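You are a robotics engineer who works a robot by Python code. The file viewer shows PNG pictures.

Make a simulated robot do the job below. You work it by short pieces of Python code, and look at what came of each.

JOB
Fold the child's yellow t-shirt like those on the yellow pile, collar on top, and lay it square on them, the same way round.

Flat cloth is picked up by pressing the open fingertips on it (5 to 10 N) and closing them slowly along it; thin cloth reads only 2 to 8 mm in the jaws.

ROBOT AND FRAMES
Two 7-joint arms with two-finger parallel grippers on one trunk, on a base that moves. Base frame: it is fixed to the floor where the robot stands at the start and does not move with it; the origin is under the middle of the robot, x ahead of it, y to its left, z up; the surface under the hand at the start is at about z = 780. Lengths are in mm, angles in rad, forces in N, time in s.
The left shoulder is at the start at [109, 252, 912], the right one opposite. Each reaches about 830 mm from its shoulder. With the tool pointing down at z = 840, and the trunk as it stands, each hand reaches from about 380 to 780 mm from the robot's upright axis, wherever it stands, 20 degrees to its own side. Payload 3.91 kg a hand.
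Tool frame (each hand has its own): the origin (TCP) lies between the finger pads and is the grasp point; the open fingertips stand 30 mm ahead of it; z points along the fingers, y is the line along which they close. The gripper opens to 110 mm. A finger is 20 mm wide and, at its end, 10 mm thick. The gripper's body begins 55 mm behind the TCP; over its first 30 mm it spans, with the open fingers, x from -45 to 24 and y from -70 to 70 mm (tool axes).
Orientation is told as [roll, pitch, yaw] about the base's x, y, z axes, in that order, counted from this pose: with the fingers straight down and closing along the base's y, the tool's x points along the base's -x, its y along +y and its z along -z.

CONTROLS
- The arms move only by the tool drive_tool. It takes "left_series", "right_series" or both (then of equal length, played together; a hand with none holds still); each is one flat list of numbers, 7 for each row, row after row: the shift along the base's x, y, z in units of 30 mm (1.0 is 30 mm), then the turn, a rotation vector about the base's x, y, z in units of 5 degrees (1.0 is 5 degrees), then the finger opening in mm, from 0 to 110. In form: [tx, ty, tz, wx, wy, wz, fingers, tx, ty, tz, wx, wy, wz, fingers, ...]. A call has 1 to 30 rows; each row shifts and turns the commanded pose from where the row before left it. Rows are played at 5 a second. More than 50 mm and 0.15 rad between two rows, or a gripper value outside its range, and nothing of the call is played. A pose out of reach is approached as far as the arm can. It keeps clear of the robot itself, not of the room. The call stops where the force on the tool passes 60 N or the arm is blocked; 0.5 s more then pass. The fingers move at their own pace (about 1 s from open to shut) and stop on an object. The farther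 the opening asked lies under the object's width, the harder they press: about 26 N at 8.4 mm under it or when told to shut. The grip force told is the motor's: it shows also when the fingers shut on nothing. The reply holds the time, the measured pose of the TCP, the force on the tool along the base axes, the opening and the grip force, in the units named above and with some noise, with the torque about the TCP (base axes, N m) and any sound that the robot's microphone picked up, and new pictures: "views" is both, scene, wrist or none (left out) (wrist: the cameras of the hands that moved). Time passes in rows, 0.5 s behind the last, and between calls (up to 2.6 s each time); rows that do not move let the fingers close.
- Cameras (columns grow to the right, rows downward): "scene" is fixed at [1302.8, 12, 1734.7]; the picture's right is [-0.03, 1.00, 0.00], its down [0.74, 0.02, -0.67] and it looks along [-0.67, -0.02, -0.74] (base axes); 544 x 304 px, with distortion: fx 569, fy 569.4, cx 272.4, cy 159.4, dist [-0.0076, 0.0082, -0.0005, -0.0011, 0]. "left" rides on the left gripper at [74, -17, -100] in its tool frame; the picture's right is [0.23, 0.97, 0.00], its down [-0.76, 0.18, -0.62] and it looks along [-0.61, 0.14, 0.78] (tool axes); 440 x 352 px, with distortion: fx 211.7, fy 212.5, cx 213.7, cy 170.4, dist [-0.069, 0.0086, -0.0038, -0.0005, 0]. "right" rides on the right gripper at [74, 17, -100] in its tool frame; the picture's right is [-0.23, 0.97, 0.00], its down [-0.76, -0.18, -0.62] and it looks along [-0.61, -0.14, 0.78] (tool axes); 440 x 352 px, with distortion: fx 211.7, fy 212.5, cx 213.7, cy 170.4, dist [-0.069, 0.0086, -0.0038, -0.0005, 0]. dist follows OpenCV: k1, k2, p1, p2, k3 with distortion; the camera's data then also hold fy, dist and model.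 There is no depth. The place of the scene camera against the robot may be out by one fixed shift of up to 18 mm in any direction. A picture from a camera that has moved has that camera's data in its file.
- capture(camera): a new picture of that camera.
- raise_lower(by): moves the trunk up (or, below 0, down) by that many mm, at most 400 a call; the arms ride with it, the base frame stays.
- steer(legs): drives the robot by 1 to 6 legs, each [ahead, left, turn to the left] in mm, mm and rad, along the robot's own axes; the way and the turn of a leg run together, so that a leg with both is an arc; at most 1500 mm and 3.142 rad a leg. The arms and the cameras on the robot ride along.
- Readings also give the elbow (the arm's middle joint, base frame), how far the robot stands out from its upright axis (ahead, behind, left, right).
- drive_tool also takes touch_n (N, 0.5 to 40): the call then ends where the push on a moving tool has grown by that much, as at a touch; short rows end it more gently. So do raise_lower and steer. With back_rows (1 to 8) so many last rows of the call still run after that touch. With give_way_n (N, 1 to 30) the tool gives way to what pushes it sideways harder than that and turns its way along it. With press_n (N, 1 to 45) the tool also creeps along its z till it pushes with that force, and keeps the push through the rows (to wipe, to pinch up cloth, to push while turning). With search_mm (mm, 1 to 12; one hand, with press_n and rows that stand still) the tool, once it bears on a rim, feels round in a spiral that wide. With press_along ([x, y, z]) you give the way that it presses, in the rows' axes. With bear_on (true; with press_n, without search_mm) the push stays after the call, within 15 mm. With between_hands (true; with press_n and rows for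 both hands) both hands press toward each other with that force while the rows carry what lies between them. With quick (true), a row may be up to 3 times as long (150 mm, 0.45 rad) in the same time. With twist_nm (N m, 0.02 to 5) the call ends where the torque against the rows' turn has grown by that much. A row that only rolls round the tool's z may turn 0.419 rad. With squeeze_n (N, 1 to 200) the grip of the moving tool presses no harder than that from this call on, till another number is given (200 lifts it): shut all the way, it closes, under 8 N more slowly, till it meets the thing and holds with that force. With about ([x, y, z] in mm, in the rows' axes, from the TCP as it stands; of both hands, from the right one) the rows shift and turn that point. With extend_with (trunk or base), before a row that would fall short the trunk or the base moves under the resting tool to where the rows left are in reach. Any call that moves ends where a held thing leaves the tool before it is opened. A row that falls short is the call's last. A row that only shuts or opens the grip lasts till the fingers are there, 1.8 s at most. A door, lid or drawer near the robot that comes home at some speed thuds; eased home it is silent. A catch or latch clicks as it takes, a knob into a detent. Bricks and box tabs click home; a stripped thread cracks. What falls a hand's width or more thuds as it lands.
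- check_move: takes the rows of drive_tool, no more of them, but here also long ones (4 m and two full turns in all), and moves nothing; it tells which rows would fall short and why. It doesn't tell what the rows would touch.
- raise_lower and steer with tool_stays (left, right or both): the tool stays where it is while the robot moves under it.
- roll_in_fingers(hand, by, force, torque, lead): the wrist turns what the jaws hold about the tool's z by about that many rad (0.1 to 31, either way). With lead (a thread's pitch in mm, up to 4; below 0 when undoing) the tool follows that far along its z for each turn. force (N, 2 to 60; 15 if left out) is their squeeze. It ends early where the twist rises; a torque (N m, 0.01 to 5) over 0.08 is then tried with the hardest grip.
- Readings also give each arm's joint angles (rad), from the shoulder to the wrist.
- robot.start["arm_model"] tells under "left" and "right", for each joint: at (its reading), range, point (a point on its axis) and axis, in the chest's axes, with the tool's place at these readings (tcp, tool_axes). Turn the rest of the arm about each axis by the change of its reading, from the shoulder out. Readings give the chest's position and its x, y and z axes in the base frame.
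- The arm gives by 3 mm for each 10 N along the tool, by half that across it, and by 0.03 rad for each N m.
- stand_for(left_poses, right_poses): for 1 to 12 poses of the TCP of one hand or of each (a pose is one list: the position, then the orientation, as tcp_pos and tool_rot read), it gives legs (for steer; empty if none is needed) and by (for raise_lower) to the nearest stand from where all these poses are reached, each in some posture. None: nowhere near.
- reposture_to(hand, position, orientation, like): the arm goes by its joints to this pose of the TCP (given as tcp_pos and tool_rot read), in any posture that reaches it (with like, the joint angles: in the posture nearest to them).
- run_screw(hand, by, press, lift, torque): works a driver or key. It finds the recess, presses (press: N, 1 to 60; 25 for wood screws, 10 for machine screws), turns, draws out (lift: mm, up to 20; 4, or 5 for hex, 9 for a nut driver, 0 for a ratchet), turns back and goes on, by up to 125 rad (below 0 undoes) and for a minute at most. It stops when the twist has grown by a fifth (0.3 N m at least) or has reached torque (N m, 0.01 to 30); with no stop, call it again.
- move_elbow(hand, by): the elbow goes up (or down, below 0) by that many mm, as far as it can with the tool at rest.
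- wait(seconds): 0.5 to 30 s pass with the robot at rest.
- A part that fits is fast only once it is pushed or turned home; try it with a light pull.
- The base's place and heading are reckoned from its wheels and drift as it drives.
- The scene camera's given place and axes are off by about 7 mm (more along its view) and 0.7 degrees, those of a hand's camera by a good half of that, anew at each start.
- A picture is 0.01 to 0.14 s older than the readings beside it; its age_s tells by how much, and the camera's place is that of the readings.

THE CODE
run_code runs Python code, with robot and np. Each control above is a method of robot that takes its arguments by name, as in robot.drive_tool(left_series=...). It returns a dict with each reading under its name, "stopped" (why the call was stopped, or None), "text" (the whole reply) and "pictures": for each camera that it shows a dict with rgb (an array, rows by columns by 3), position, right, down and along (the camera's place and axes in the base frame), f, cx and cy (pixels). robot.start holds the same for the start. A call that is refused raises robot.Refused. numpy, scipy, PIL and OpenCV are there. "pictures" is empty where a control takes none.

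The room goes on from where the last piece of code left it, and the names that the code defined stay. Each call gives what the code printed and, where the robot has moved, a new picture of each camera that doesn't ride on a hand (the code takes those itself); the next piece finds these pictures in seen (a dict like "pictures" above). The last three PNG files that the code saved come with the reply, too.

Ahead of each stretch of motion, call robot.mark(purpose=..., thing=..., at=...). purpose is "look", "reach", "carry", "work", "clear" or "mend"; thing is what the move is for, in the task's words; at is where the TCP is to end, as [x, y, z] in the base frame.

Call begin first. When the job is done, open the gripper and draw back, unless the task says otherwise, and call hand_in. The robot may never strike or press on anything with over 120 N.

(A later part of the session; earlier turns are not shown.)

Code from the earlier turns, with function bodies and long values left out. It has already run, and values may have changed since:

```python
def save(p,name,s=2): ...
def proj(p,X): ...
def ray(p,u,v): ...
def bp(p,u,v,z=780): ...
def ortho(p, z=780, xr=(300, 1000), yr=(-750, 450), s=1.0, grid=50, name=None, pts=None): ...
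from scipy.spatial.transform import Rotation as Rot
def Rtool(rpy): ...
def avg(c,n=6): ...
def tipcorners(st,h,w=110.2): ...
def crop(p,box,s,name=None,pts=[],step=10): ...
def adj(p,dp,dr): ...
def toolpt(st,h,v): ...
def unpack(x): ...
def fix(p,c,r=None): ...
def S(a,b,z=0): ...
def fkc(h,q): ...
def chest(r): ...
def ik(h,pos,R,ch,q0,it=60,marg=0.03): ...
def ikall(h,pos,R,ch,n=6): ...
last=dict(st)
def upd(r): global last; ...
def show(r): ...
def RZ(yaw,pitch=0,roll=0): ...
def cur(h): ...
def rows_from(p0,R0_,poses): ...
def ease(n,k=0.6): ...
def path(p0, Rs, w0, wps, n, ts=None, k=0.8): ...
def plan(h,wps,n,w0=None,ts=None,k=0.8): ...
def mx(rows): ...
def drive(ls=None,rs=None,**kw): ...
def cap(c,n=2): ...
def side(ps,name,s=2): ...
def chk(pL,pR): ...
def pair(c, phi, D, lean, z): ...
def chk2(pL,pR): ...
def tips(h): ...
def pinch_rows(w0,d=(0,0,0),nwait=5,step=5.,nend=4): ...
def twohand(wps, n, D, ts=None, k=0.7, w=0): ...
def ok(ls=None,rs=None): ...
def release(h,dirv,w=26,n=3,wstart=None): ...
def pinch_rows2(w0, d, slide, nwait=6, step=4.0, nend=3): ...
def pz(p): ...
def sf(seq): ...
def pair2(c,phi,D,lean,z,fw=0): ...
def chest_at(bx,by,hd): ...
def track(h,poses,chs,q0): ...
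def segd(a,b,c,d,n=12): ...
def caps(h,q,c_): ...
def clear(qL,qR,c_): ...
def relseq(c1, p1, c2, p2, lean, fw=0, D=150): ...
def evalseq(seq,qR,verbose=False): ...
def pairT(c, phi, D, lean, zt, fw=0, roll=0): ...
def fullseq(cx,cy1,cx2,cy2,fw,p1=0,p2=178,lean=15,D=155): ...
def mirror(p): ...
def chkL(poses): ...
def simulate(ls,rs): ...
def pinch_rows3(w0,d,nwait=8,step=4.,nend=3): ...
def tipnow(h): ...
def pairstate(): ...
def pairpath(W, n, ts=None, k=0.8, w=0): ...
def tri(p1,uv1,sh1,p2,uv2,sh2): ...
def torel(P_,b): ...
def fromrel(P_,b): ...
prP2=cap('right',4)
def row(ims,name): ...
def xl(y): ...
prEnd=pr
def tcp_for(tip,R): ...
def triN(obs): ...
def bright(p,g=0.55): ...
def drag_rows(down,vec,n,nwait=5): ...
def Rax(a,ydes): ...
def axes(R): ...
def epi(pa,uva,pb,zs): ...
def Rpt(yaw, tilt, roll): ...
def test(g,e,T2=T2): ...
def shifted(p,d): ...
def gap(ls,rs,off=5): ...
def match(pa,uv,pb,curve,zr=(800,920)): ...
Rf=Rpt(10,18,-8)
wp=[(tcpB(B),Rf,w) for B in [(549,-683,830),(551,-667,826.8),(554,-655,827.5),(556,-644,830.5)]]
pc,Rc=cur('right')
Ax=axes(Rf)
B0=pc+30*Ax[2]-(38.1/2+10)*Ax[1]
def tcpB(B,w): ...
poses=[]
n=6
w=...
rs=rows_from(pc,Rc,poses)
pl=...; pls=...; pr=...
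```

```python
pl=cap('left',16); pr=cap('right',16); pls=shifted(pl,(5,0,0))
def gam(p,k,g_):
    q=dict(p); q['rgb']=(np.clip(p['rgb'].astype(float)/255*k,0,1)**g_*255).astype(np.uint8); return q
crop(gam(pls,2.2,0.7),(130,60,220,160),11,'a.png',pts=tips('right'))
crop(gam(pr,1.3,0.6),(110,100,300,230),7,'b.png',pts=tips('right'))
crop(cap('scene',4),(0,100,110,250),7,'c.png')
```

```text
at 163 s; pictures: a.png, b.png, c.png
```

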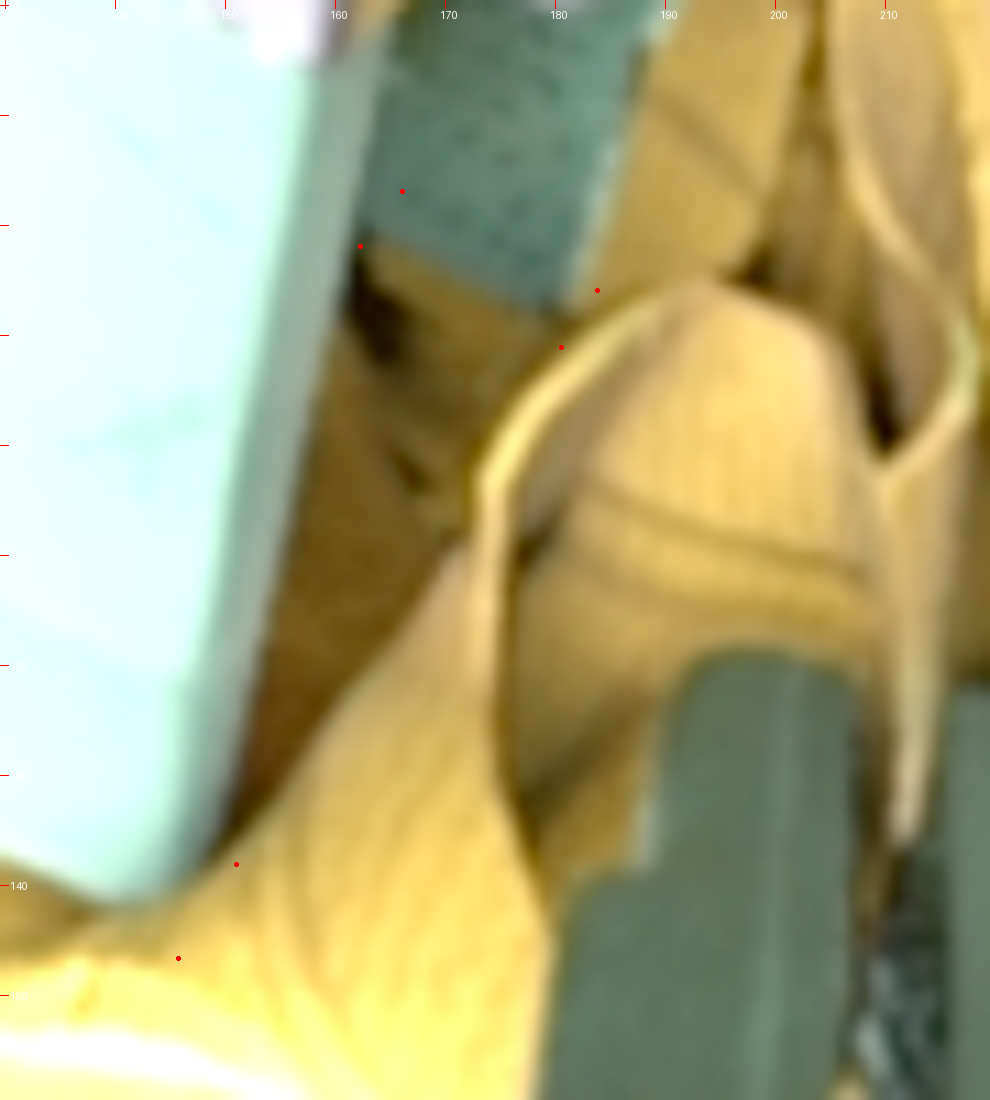

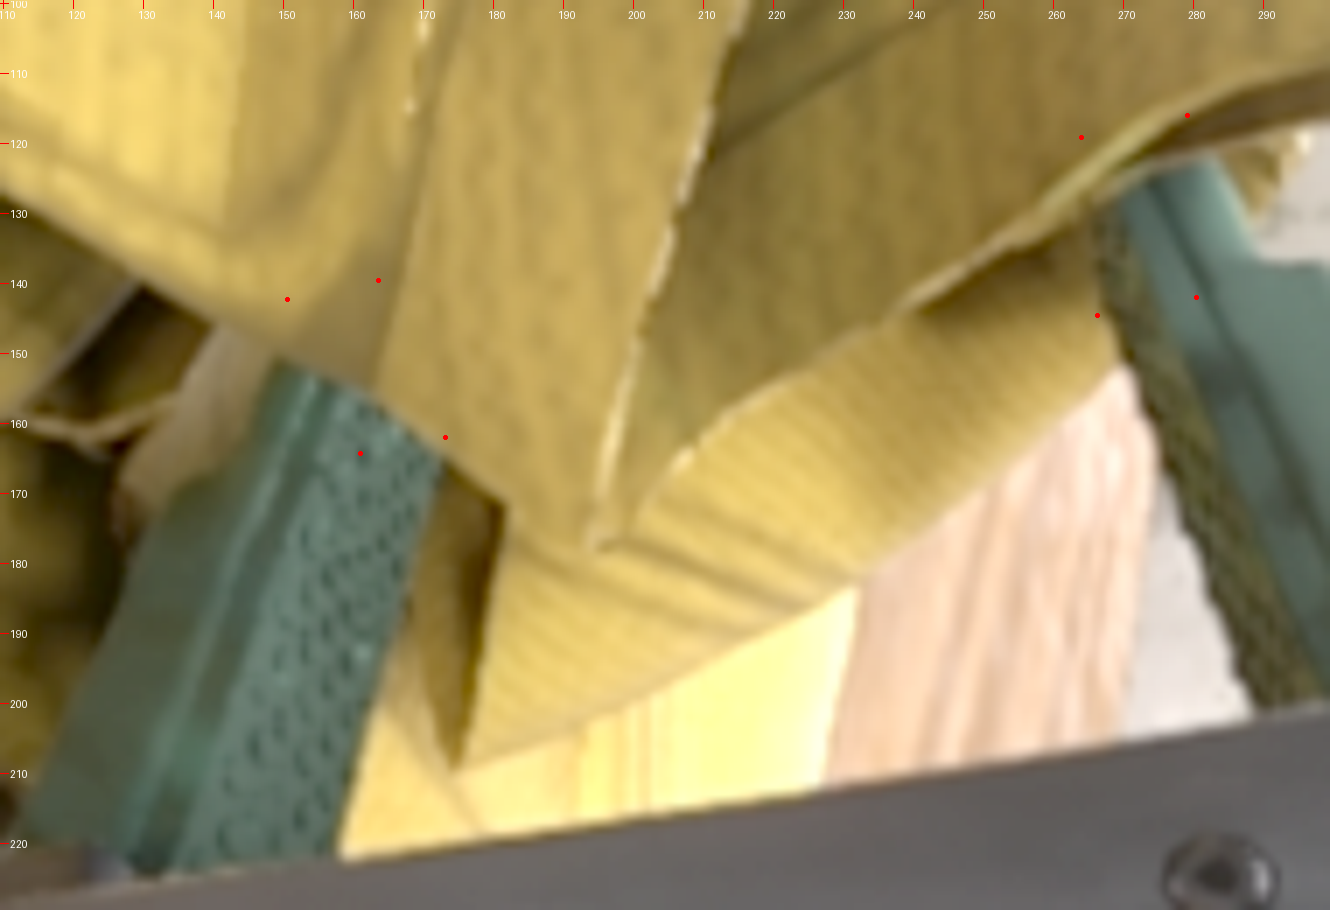

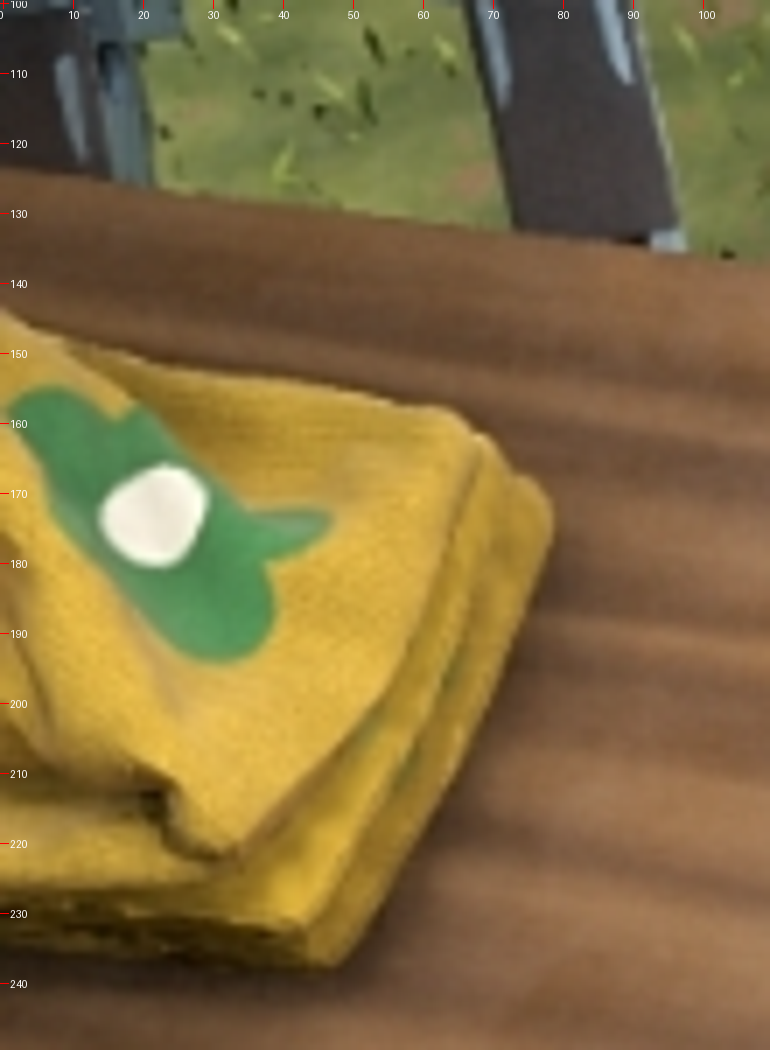

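```python
pc,Rc=cur('right'); Ax=axes(Rc); w=70.4
B0=pc+30*Ax[2]-(w/2+10)*Ax[1]; print(B0)
Rm=Rpt(18,13,-23); Rf2=Rpt(24,11,-32)
Bs=path(B0,Rc,w,[(np.array([557,-632,828.5]),Rm,w),(np.array([558,-629,830.5]),Rf2,w)],10,[.6,1],k=.5)
poses=[(B+(w/2+10)*axes(R)[1]-30*axes(R)[2],R,w) for B,R,_ in Bs]
def corners(p,R):
    A=axes(R); return np.array([p+x*A[0]+y*A[1]+z*A[2] for x in(-45,24) for y in(-70,70) for z in(-55,-85)])
for p,R,_ in poses[4::5]:
    c=corners(p,R); print(p.round(),'low',c[c[:,2].argmin()].round(),'upper tip',(p+30*axes(R)[2]+w/2*axes(R)[1]).round())
rs=rows_from(pc,Rc,poses)
simulate([0.]*len(rs),rs)
if ok(None,rs):
    drive(None,rs,touch_n=5)
    pl=cap('left',10); pr=cap('right',10); pls=shifted(pl,(5,0,0))
    side([pl,bright(pr,1.3)],'a.png',2)
    crop(gam(pls,1.2,0.8),(80,30,230,160),8,'b.png',pts=tips('right'))
    print(np.round(tips('right')))
```

```text
[ 555.513 -646.825  825.381]
[ 567. -656.  876.] low [ 563. -731.  810.] upper tip [ 589. -624.  901.]
[ 571. -659.  874.] low [ 543. -723.  803.] upper tip [ 602. -634.  897.]
ik err 0.0 0.001 clear [44, 45, 47, 50, 52, 56, 54, 53, 52, 51] ('body', 'body')
[(np.float64(2.3), np.float64(0.071))] every row is in reach
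t 164.8 stopped stopped in row 5 (right hand): the arm was blocked (forearm on something outside); the commanded pose is now the measured one
left [511.8, -648.2, 953.9] [-0.3  0.1 89.8] F [0.1, -0.2, -0.5] w 3.7 26.0 q [2.382, 0.099, -1.735, 1.902, -1.328, 1.349, -0.059]
right [564.7, -657.3, 877.8] [ 74.2  14.9 -18. ] F [0.0, -0.2, -0.3] w 70.4 0.1 q [0.745, 0.796, -0.719, 2.3, -2.208, 0.518, -1.463]
[[ 566. -640.  825.]
 [ 570. -639.  835.]
 [ 592. -626.  900.]
 [ 595. -624.  909.]
 [ 548. -634.  830.]
 [ 551. -633.  840.]
 [ 574. -620.  905.]
 [ 577. -618.  915.]]
at 165 s; pictures: scene, a.png, b.png
```

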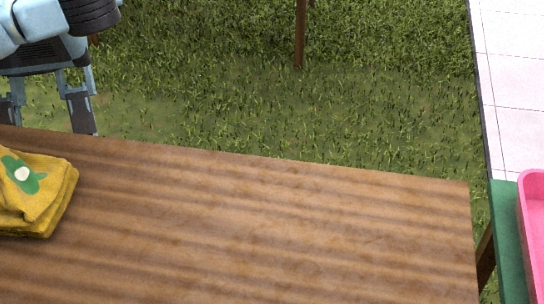

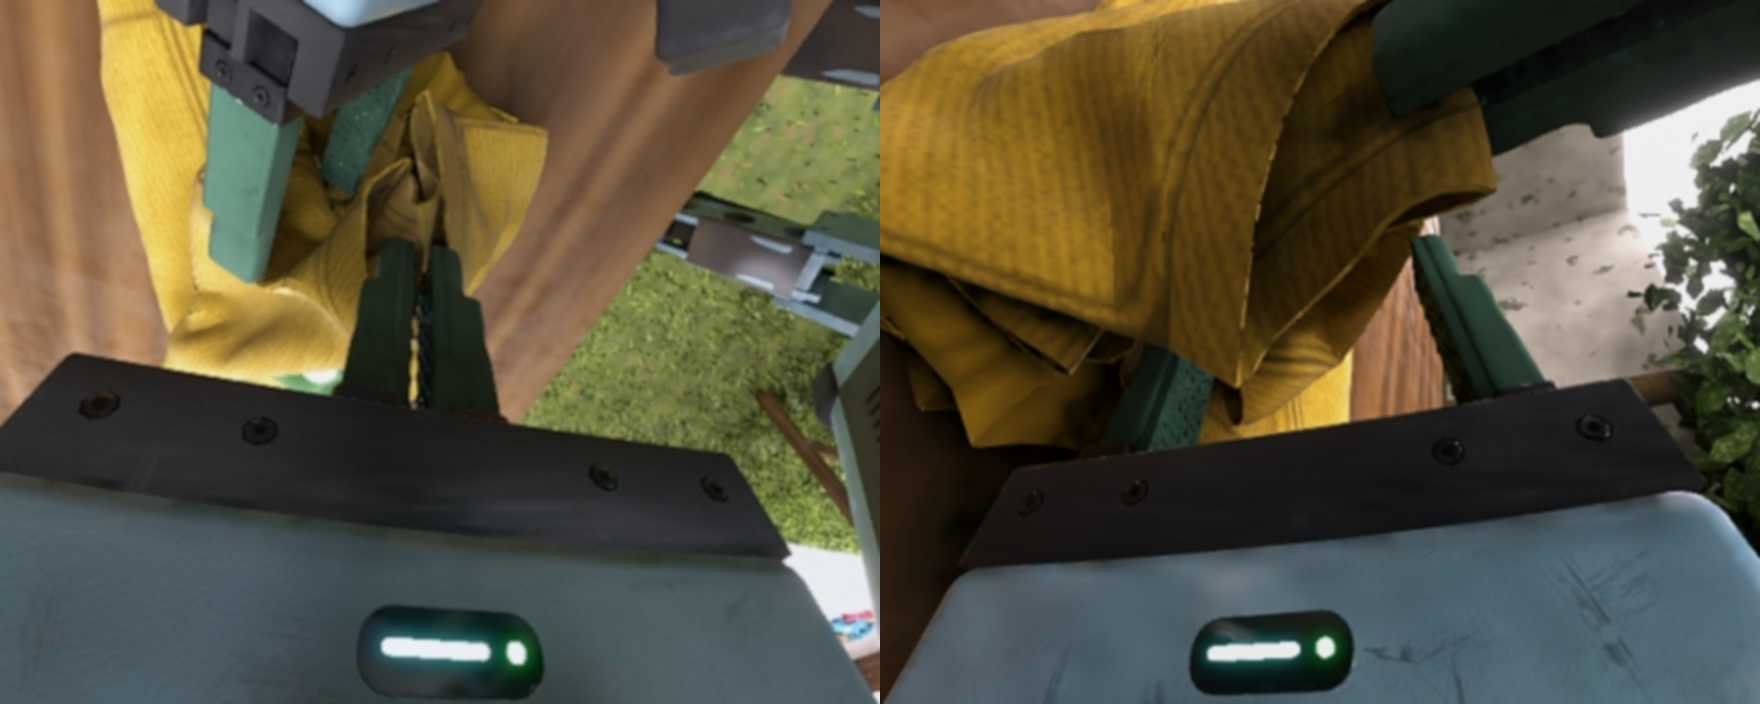

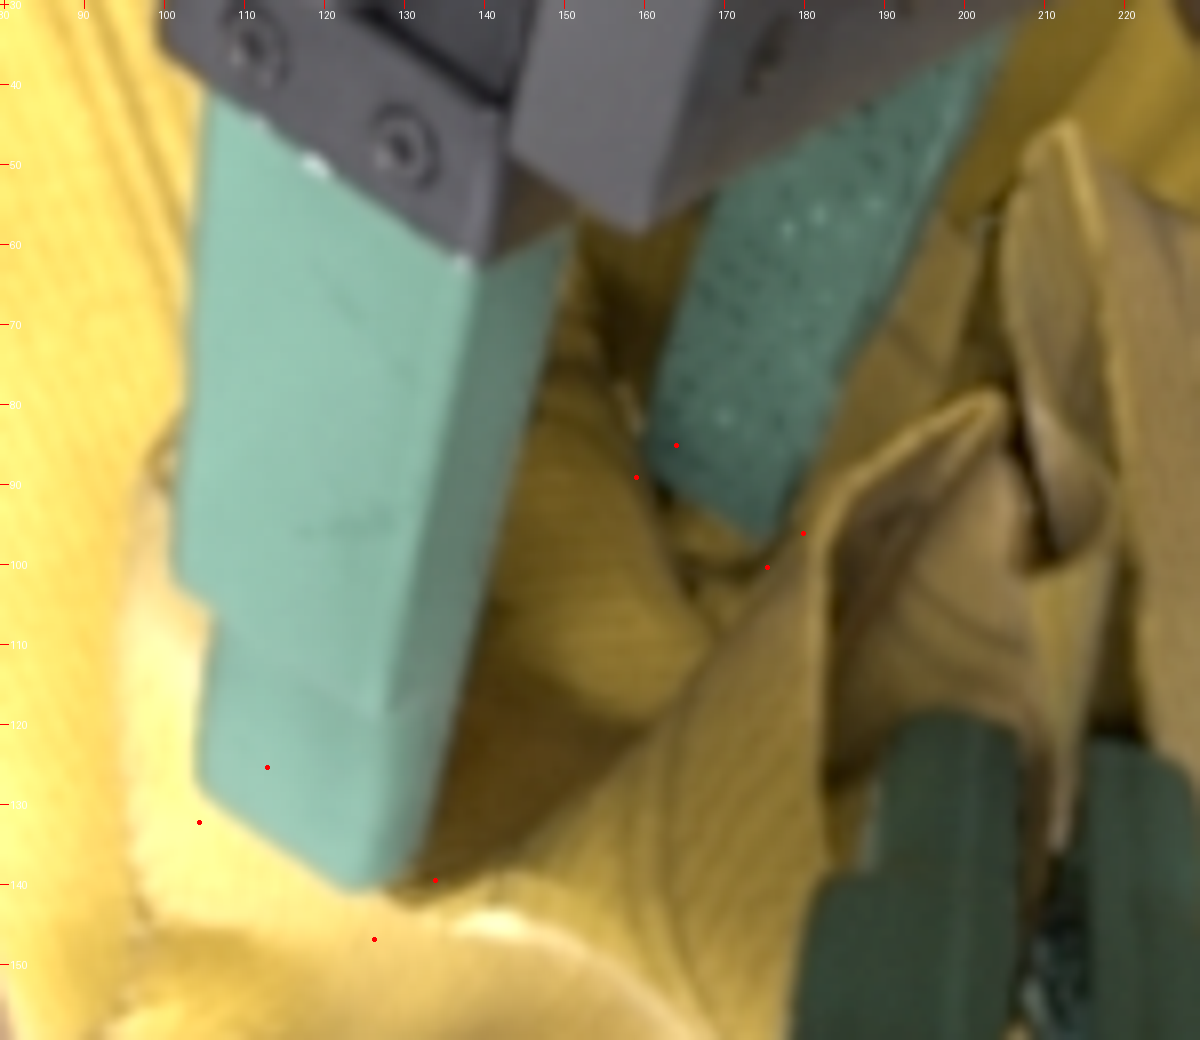

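```python
print(last['text'][:1500])
r=robot.capture(camera='scene'); upd(r)
c_=chest(last)
print(last['right_elbow'],last['chest position'],last['trunk travel left (down, up)'])
for nm,qq in [('now',last['right_joint angles']),('before',[0.806, 0.845, -0.754, 2.3, -2.068, 0.546, -1.681]),('beta',[1.87,1.37,-1.72,2.23,-1.17,0.56,-2.42])]:
    p,R,ax,pts=fkc('right',np.array(qq)); print(nm,[np.round(c_[0]+c_[1]@v).tolist() for v in pts])
side([prEnd,prP2],'a.png',2)
```

```text
taken
[404.1, -1115.9, 874.0] [196.7, -676.7, 1118.0] [-373.0, 142.0]
now [[257.0, -849.0, 1108.0], [274.0, -917.0, 1108.0], [306.0, -983.0, 1040.0], [404.0, -1116.0, 873.0], [456.0, -1027.0, 877.0], [521.0, -835.0, 927.0], [533.0, -784.0, 913.0]]
before [[257.0, -849.0, 1108.0], [274.0, -917.0, 1108.0], [310.0, -985.0, 1045.0], [417.0, -1124.0, 889.0], [468.0, -1035.0, 890.0], [528.0, -840.0, 936.0], [537.0, -789.0, 919.0]]
beta [[257.0, -849.0, 1108.0], [274.0, -917.0, 1108.0], [316.0, -1008.0, 1104.0], [439.0, -1206.0, 1084.0], [505.0, -1134.0, 1052.0], [590.0, -951.0, 1000.0], [591.0, -907.0, 966.0]]
at 165 s; pictures: a.png
```

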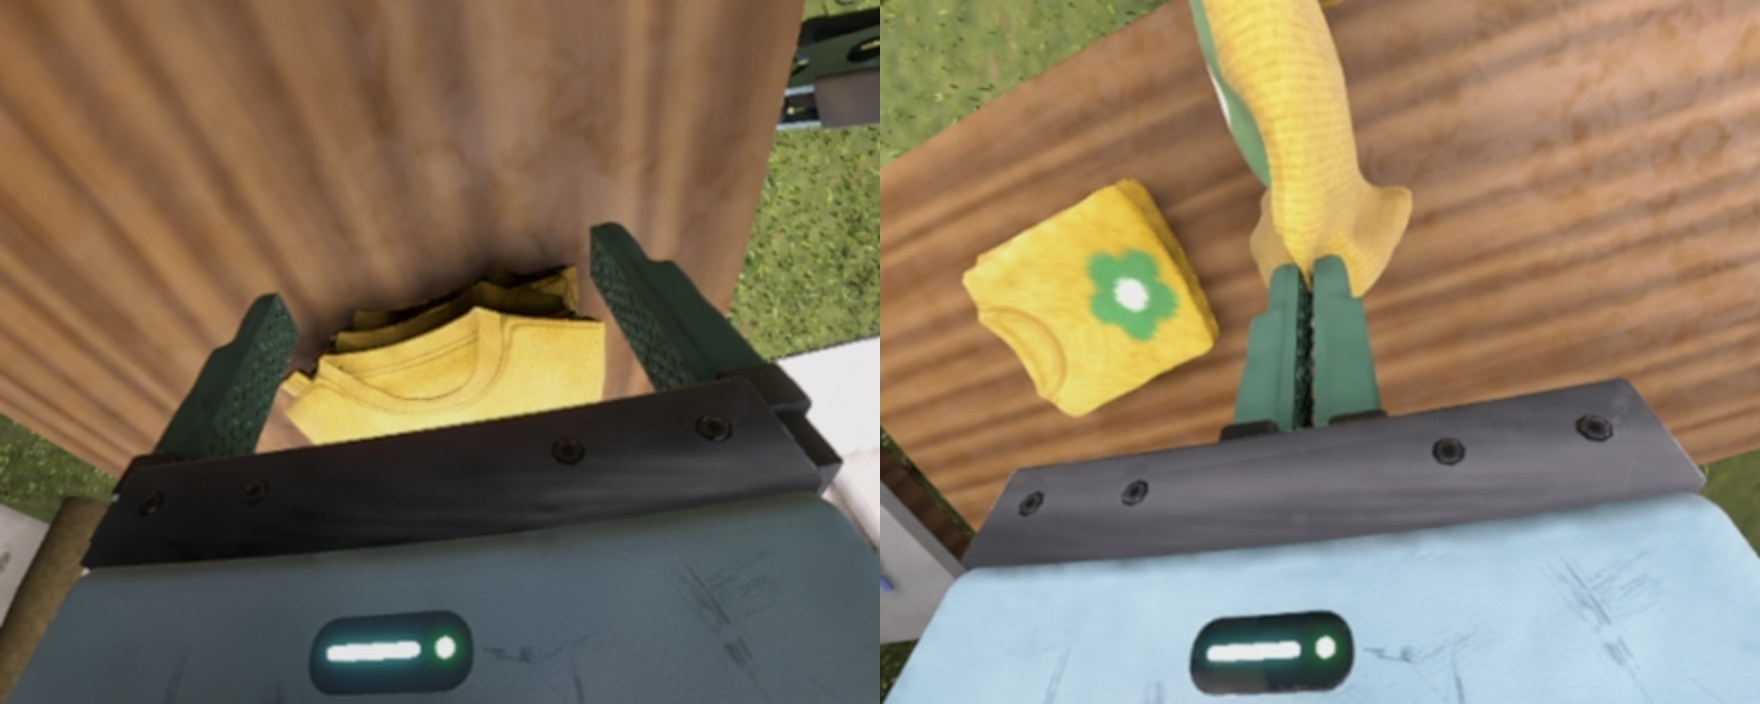

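```python
robot.mark(purpose='mend',thing="right forearm lifted off the table",at=[float(v) for v in cur('right')[0]])
r=robot.move_elbow(hand='right',by=130); upd(r); show(r); print(r['text'][:400]); print(last['right_elbow'])
pl=cap('left',10); pr=cap('right',10); pls=shifted(pl,(5,0,0))
side([pl,bright(pr,1.3)],'a.png',2)
crop(gam(pls,1.2,0.8),(80,30,230,160),8,'b.png',pts=tips('right'))
```

```text
t 166.2 stopped None
left [512.0, -648.2, 953.8] [-0.3  0.1 89.8] F [0.3, 0.2, -0.4] w 3.7 25.9 q [2.384, 0.098, -1.735, 1.904, -1.328, 1.351, -0.059]
right [565.2, -657.6, 877.9] [ 74.3  14.8 -18. ] F [-0.1, -0.5, -0.3] w 70.4 0.0 q [1.229, 0.993, -1.293, 2.3, -2.831, 0.278, -0.649]
t: 166.2
left_tcp_pos: [512.0, -648.2, 953.8]
left_tool_rot: [-0.005, 0.002, 1.567]
left_ft_force: [0.3, 0.2, -0.4]
left_moment: [-0.01, 0.01, 0.01]
left_gripper_width: 3.7
left_gripper_force: 25.9
left_joint angles: [2.384, 0.098, -1.735, 1.904, -1.328, 1.351, -0.059]
left_elbow: [464.1, -349.0, 1203.1]
right_tcp_pos: [565.2, -657.6, 877.9]
right_tool_rot: [1.297, 0.258, -0.314]
right_ft_force: [
[473.9, -1139.1, 958.0]
at 166 s; pictures: scene, a.png, b.png
```

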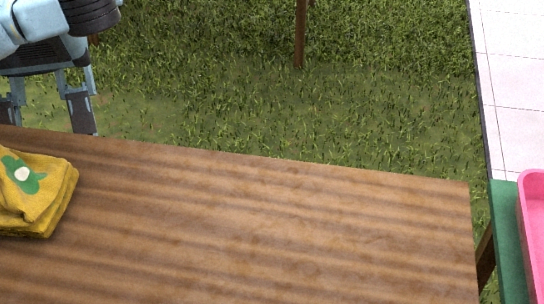

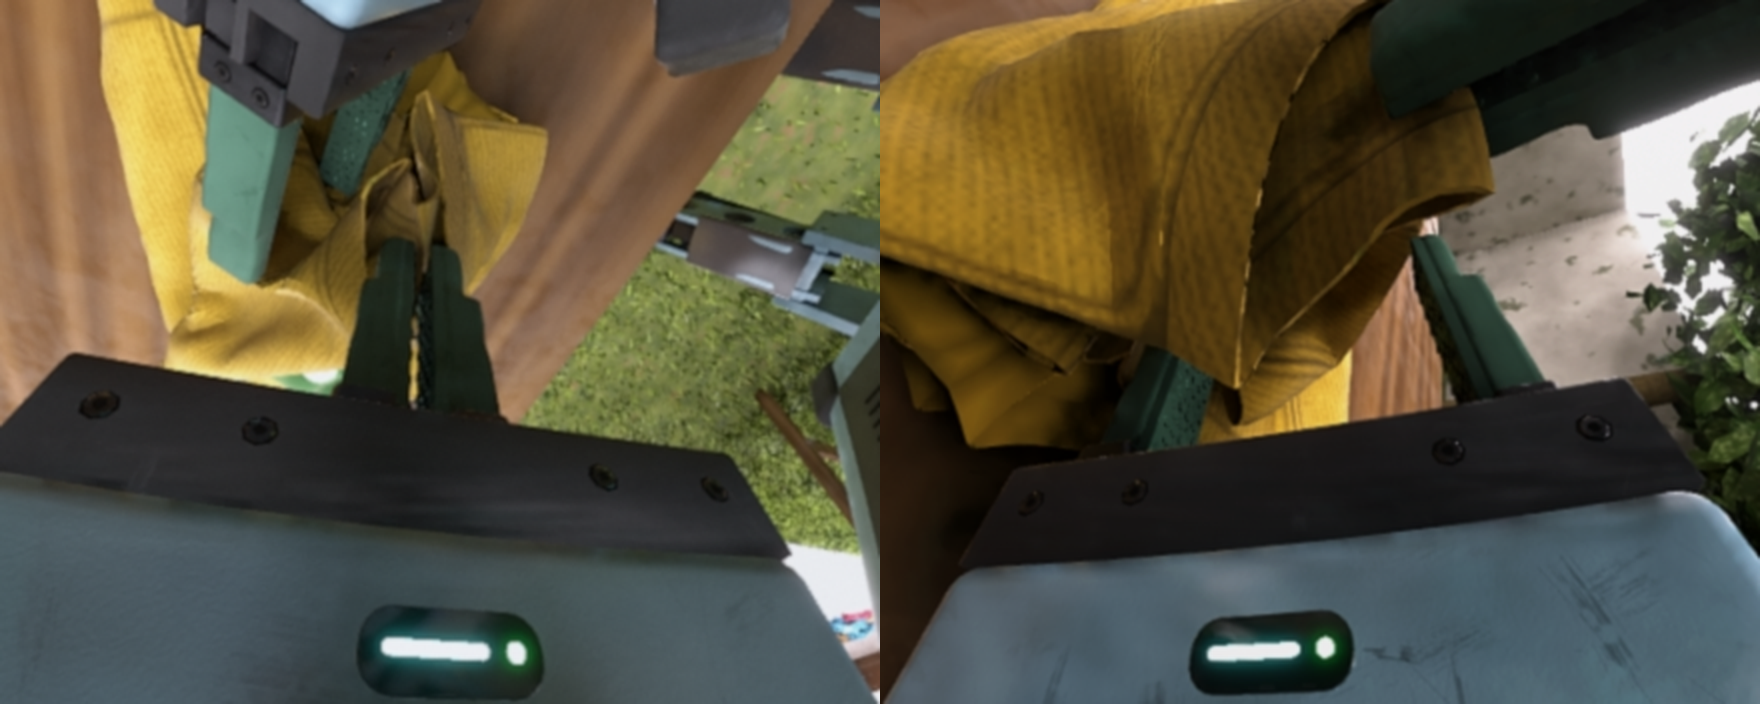

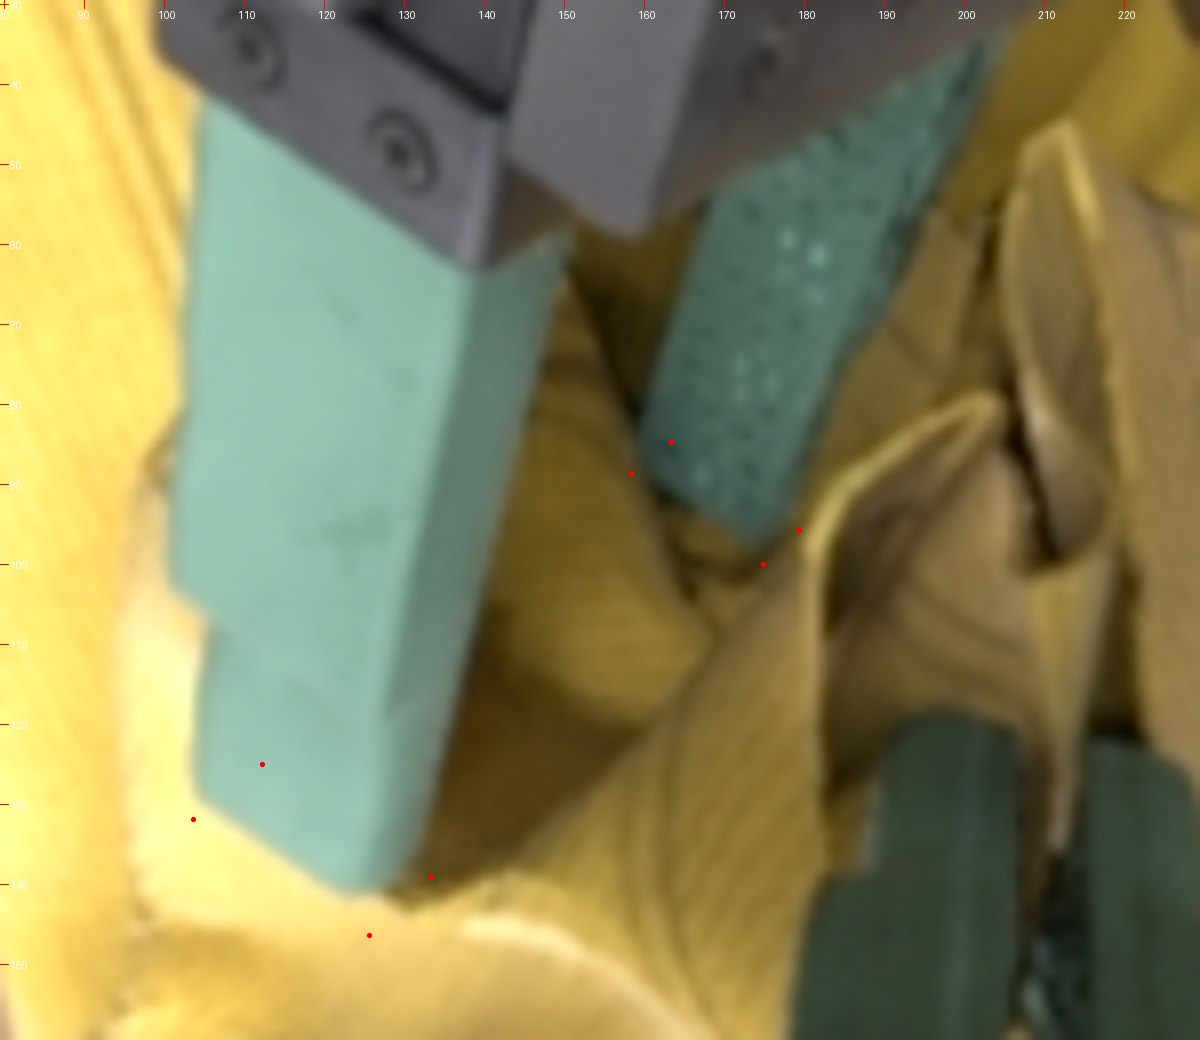

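```python
pr=cap('right',16)
crop(gam(pr,1.3,0.6),(110,140,260,230),9,'b.png',pts=tips('right'))
for uv in [(150,62),(154,75),(160,90),(167,108)]:
    print(uv,[(bp(pls,*uv,z).round().tolist(),np.round(np.array(proj(pr,bp(pls,*uv,z))).ravel()).tolist()) for z in (828,836,844,852)])
```

```text
(150, 62) [([582.0, -661.0, 828.0], [170.0, 195.0]), ([580.0, -663.0, 836.0], [176.0, 195.0]), ([578.0, -665.0, 844.0], [182.0, 195.0]), ([576.0, -667.0, 852.0], [189.0, 195.0])]
(154, 75) [([577.0, -649.0, 828.0], [170.0, 179.0]), ([575.0, -652.0, 836.0], [175.0, 179.0]), ([574.0, -654.0, 844.0], [181.0, 179.0]), ([572.0, -657.0, 852.0], [188.0, 179.0])]
(160, 90) [([570.0, -635.0, 828.0], [167.0, 160.0]), ([568.0, -638.0, 836.0], [173.0, 159.0]), ([567.0, -641.0, 844.0], [179.0, 159.0]), ([565.0, -644.0, 852.0], [186.0, 159.0])]
(167, 108) [([561.0, -617.0, 828.0], [165.0, 135.0]), ([559.0, -621.0, 836.0], [171.0, 135.0]), ([558.0, -624.0, 844.0], [177.0, 134.0]), ([557.0, -628.0, 852.0], [183.0, 134.0])]
at 166 s; pictures: b.png
```

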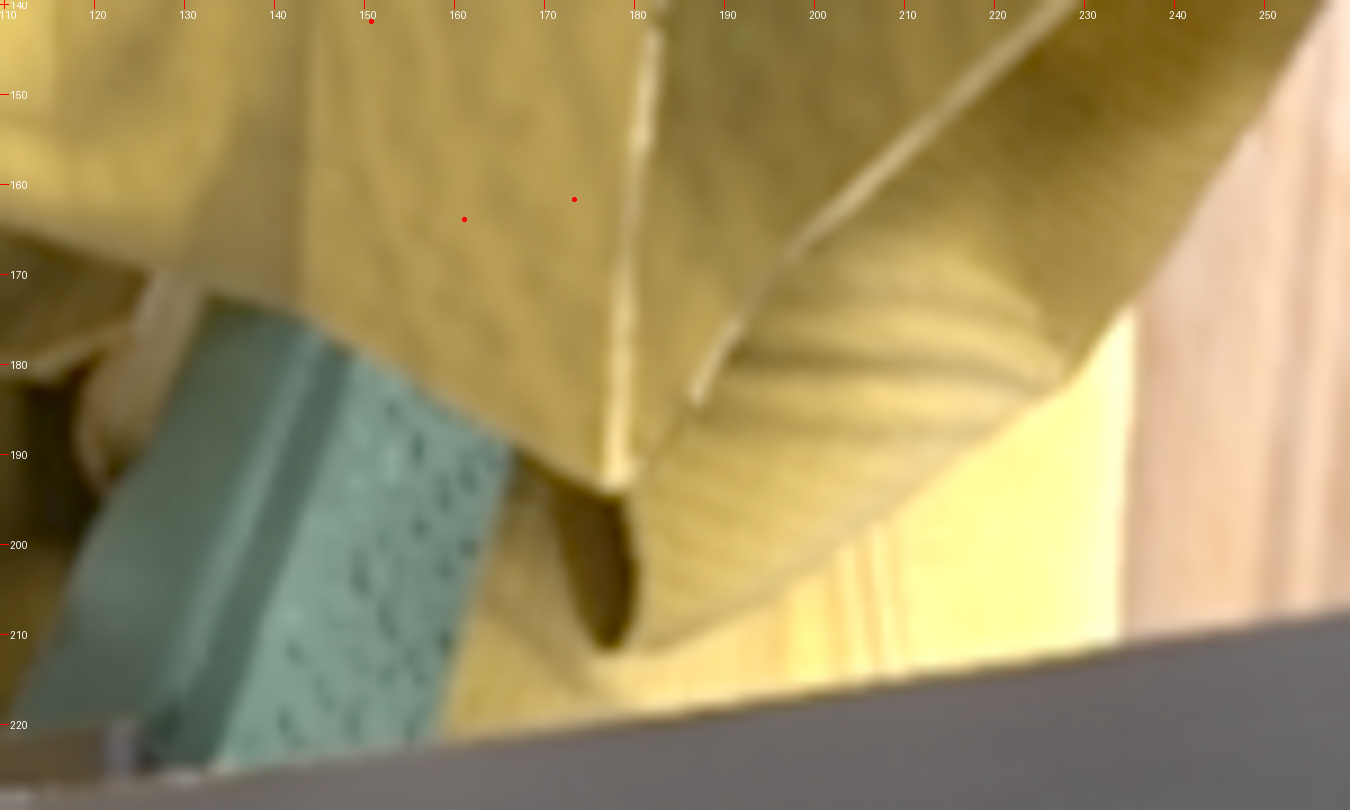

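```python
def elbows(h,rows):
    p,R=cur(h); poses=[]
    for row in np.array(rows).reshape(-1,7):
        p=p+row[:3]*30; R=Rot.from_rotvec(np.radians(row[3:6]*5))*R; poses.append((p,R,0))
    c_=chest(last); qs,es=track(h,poses,[c_]*len(poses),last[h+'_joint angles'])
    z=[int(min((c_[0]+c_[1]@fkc(h,q)[3][i])[2] for i in (3,4))) for q in qs]
    print('elbow z',z,'q end',qs[-1].round(2)); return min(z)
pc,Rc=cur('right'); Ax=axes(Rc); w=70.4
B0=pc+30*Ax[2]-(w/2+10)*Ax[1]; print(B0,Ax.round(2))
Rf2=Rpt(14,17,-38)
Bs=path(B0,Rc,w,[(np.array([559,-624,833.5]),Rf2,98)],9,k=.5)
poses=[(B+(w_/2+10)*axes(R)[1]-30*axes(R)[2],R,w_) for B,R,w_ in Bs]
for p,R,w_ in poses[2::3]:
    c=corners(p,R); print(p.round(),'low',c[c[:,2].argmin()].round(),'upper tip',(p+30*axes(R)[2]+w_/2*axes(R)[1]).round())
rs=rows_from(pc,Rc,poses)
simulate([0.]*len(rs),rs); ez=elbows('right',rs); good=ok(None,rs)
if good and ez>925:
    robot.mark(purpose='mend',thing="yellow t-shirt's far shoulder seam",at=[float(v) for v in poses[-1][0]])
    drive(None,rs,touch_n=5); print(last['right_elbow'])
    pl=cap('left',10); pr=cap('right',10); pls=shifted(pl,(5,0,0))
    side([pl,bright(pr,1.3)],'a.png',2)
    crop(gam(pls,1.2,0.8),(80,30,230,160),8,'b.png',pts=tips('right'))
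    print(np.round(tips('right')))
```

```text
[ 557.817 -637.685  827.981] [[-0.92  0.3   0.26]
 [ 0.32  0.18  0.93]
 [ 0.23  0.94 -0.26]]
[ 572. -654.  882.] low [ 569. -731.  818.] upper tip [ 596. -620.  909.]
[ 583. -650.  885.] low [ 566. -724.  821.] upper tip [ 615. -617.  914.]
[ 591. -647.  887.] low [ 565. -720.  824.] upper tip [ 630. -616.  915.]
ik err 0.0 0.0 clear [47, 46, 46, 45, 41, 36, 31, 27, 24] ('cam', 'cam')
elbow z [936, 937, 938, 939, 940, 941, 942, 943, 943] q end [ 1.29  0.95 -1.27  2.24 -2.57  0.32 -0.45]
[(np.float64(4.1), np.float64(0.057))] every row is in reach
t 168.4 stopped None
left [511.8, -648.3, 953.9] [-0.3  0.1 89.8] F [0.1, 0.0, -0.3] w 3.7 25.8 q [2.382, 0.098, -1.737, 1.902, -1.33, 1.349, -0.059]
right [590.2, -647.2, 886.1] [ 69.   36.2 -26.7] F [-0.1, -0.4, -0.5] w 96.6 0.0 q [1.211, 0.932, -1.176, 2.239, -2.468, 0.344, -0.583]
[479.8, -1125.1, 948.0]
[[ 566. -627.  828.]
 [ 573. -626.  835.]
 [ 636. -619.  908.]
 [ 642. -619.  915.]
 [ 552. -620.  839.]
 [ 558. -619.  847.]
 [ 621. -612.  920.]
 [ 628. -611.  927.]]
at 168 s; pictures: scene, a.png, b.png
```

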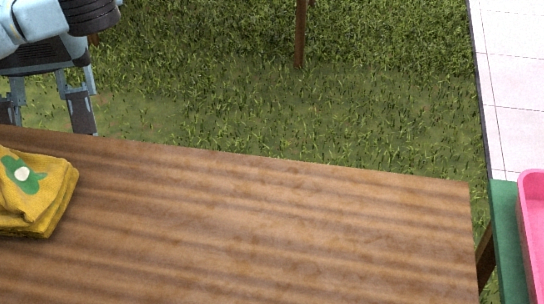

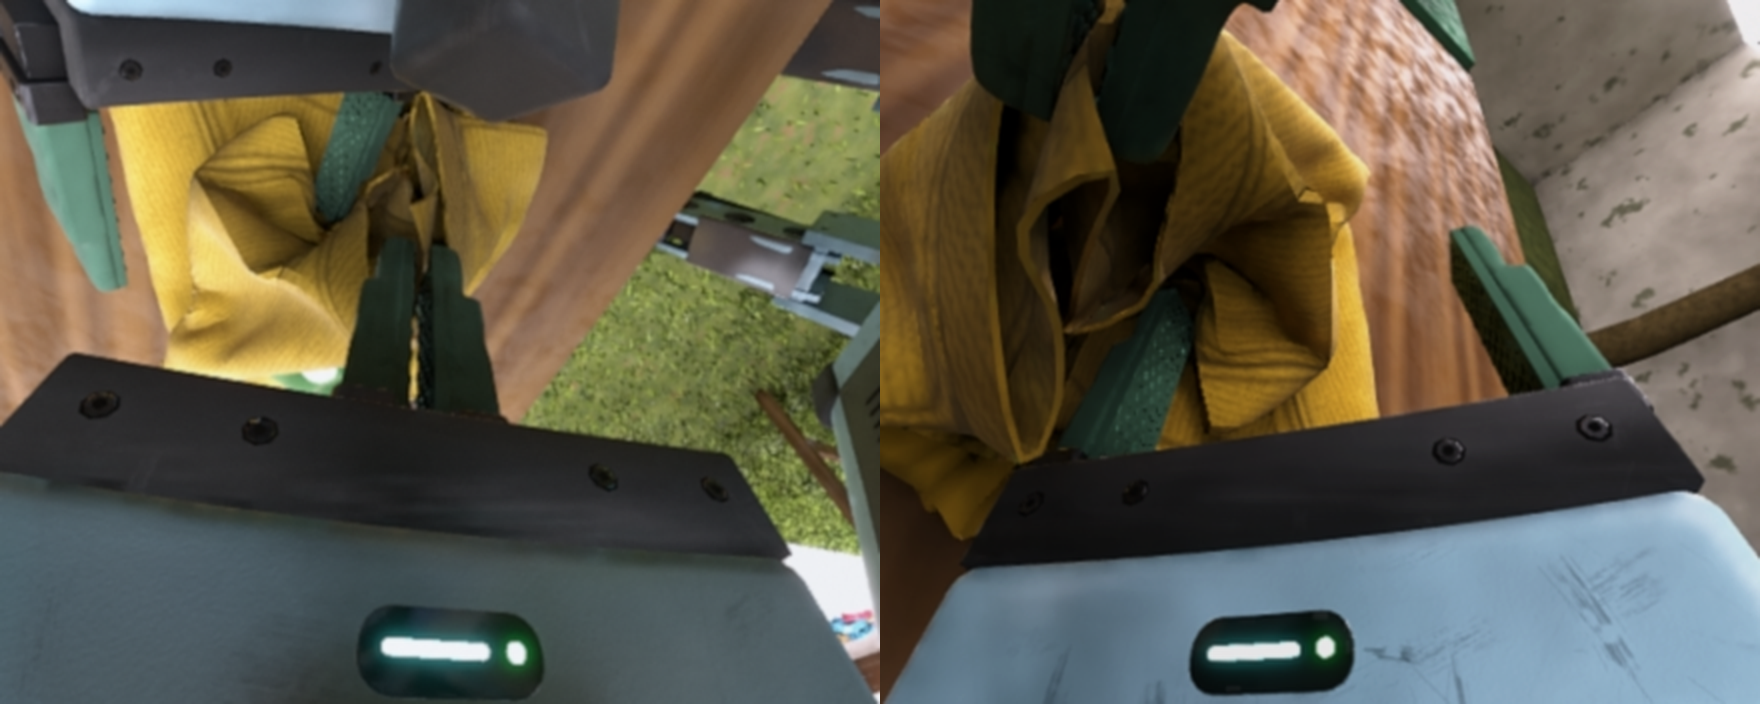

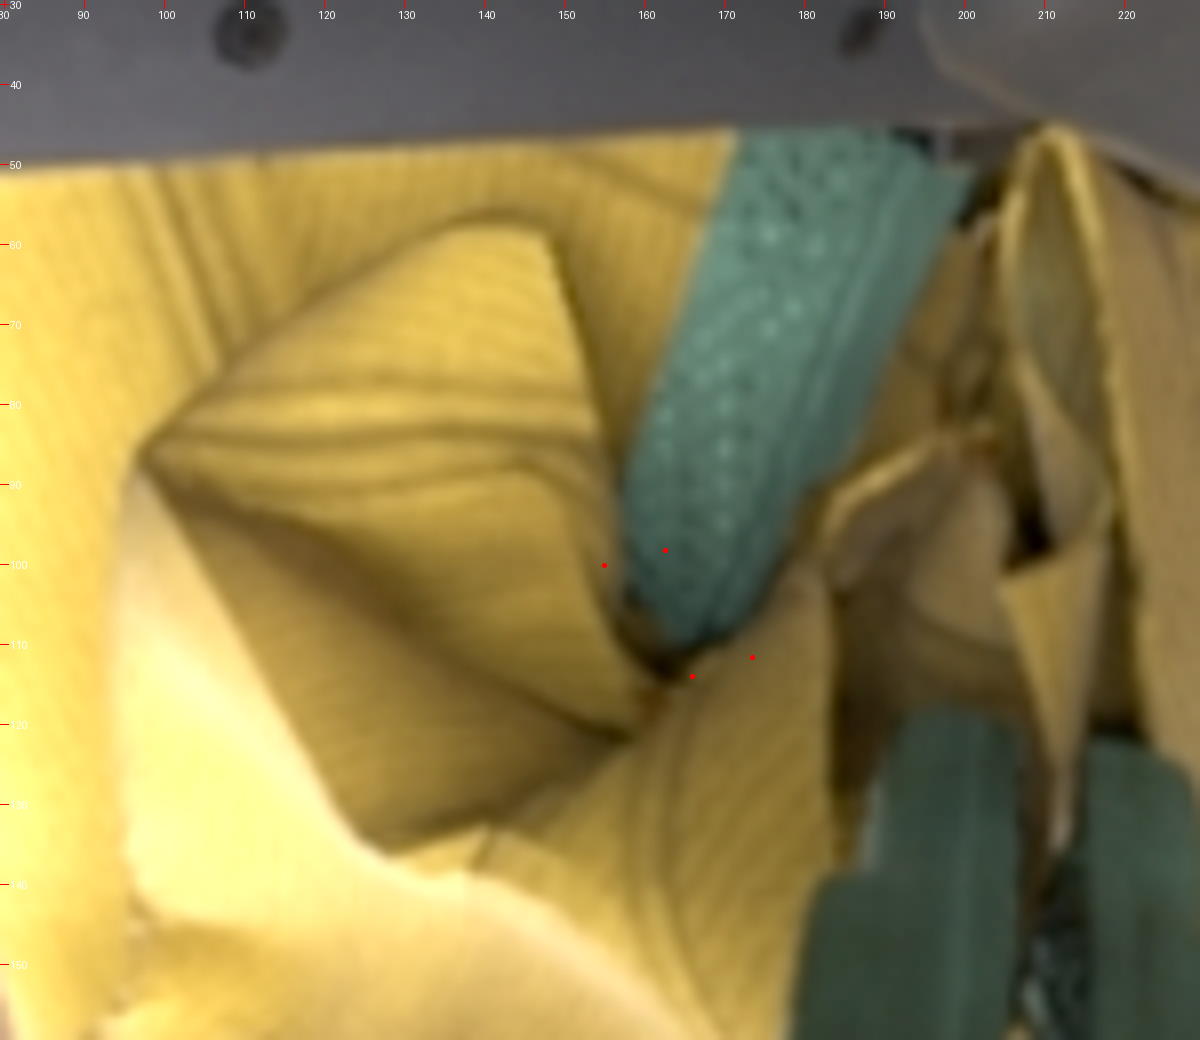

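```python
pl=cap('left',12); pr=cap('right',12); pls=shifted(pl,(5,0,0)); plG,prG=pl,pr
crop(gam(pr,1.4,0.7),(40,0,260,240),6,'a.png',pts=tips('right'))
crop(gam(pls,1.3,0.8),(130,35,240,160),10,'b.png',pts=tips('right'))
```

```text
at 168 s; pictures: a.png, b.png
```

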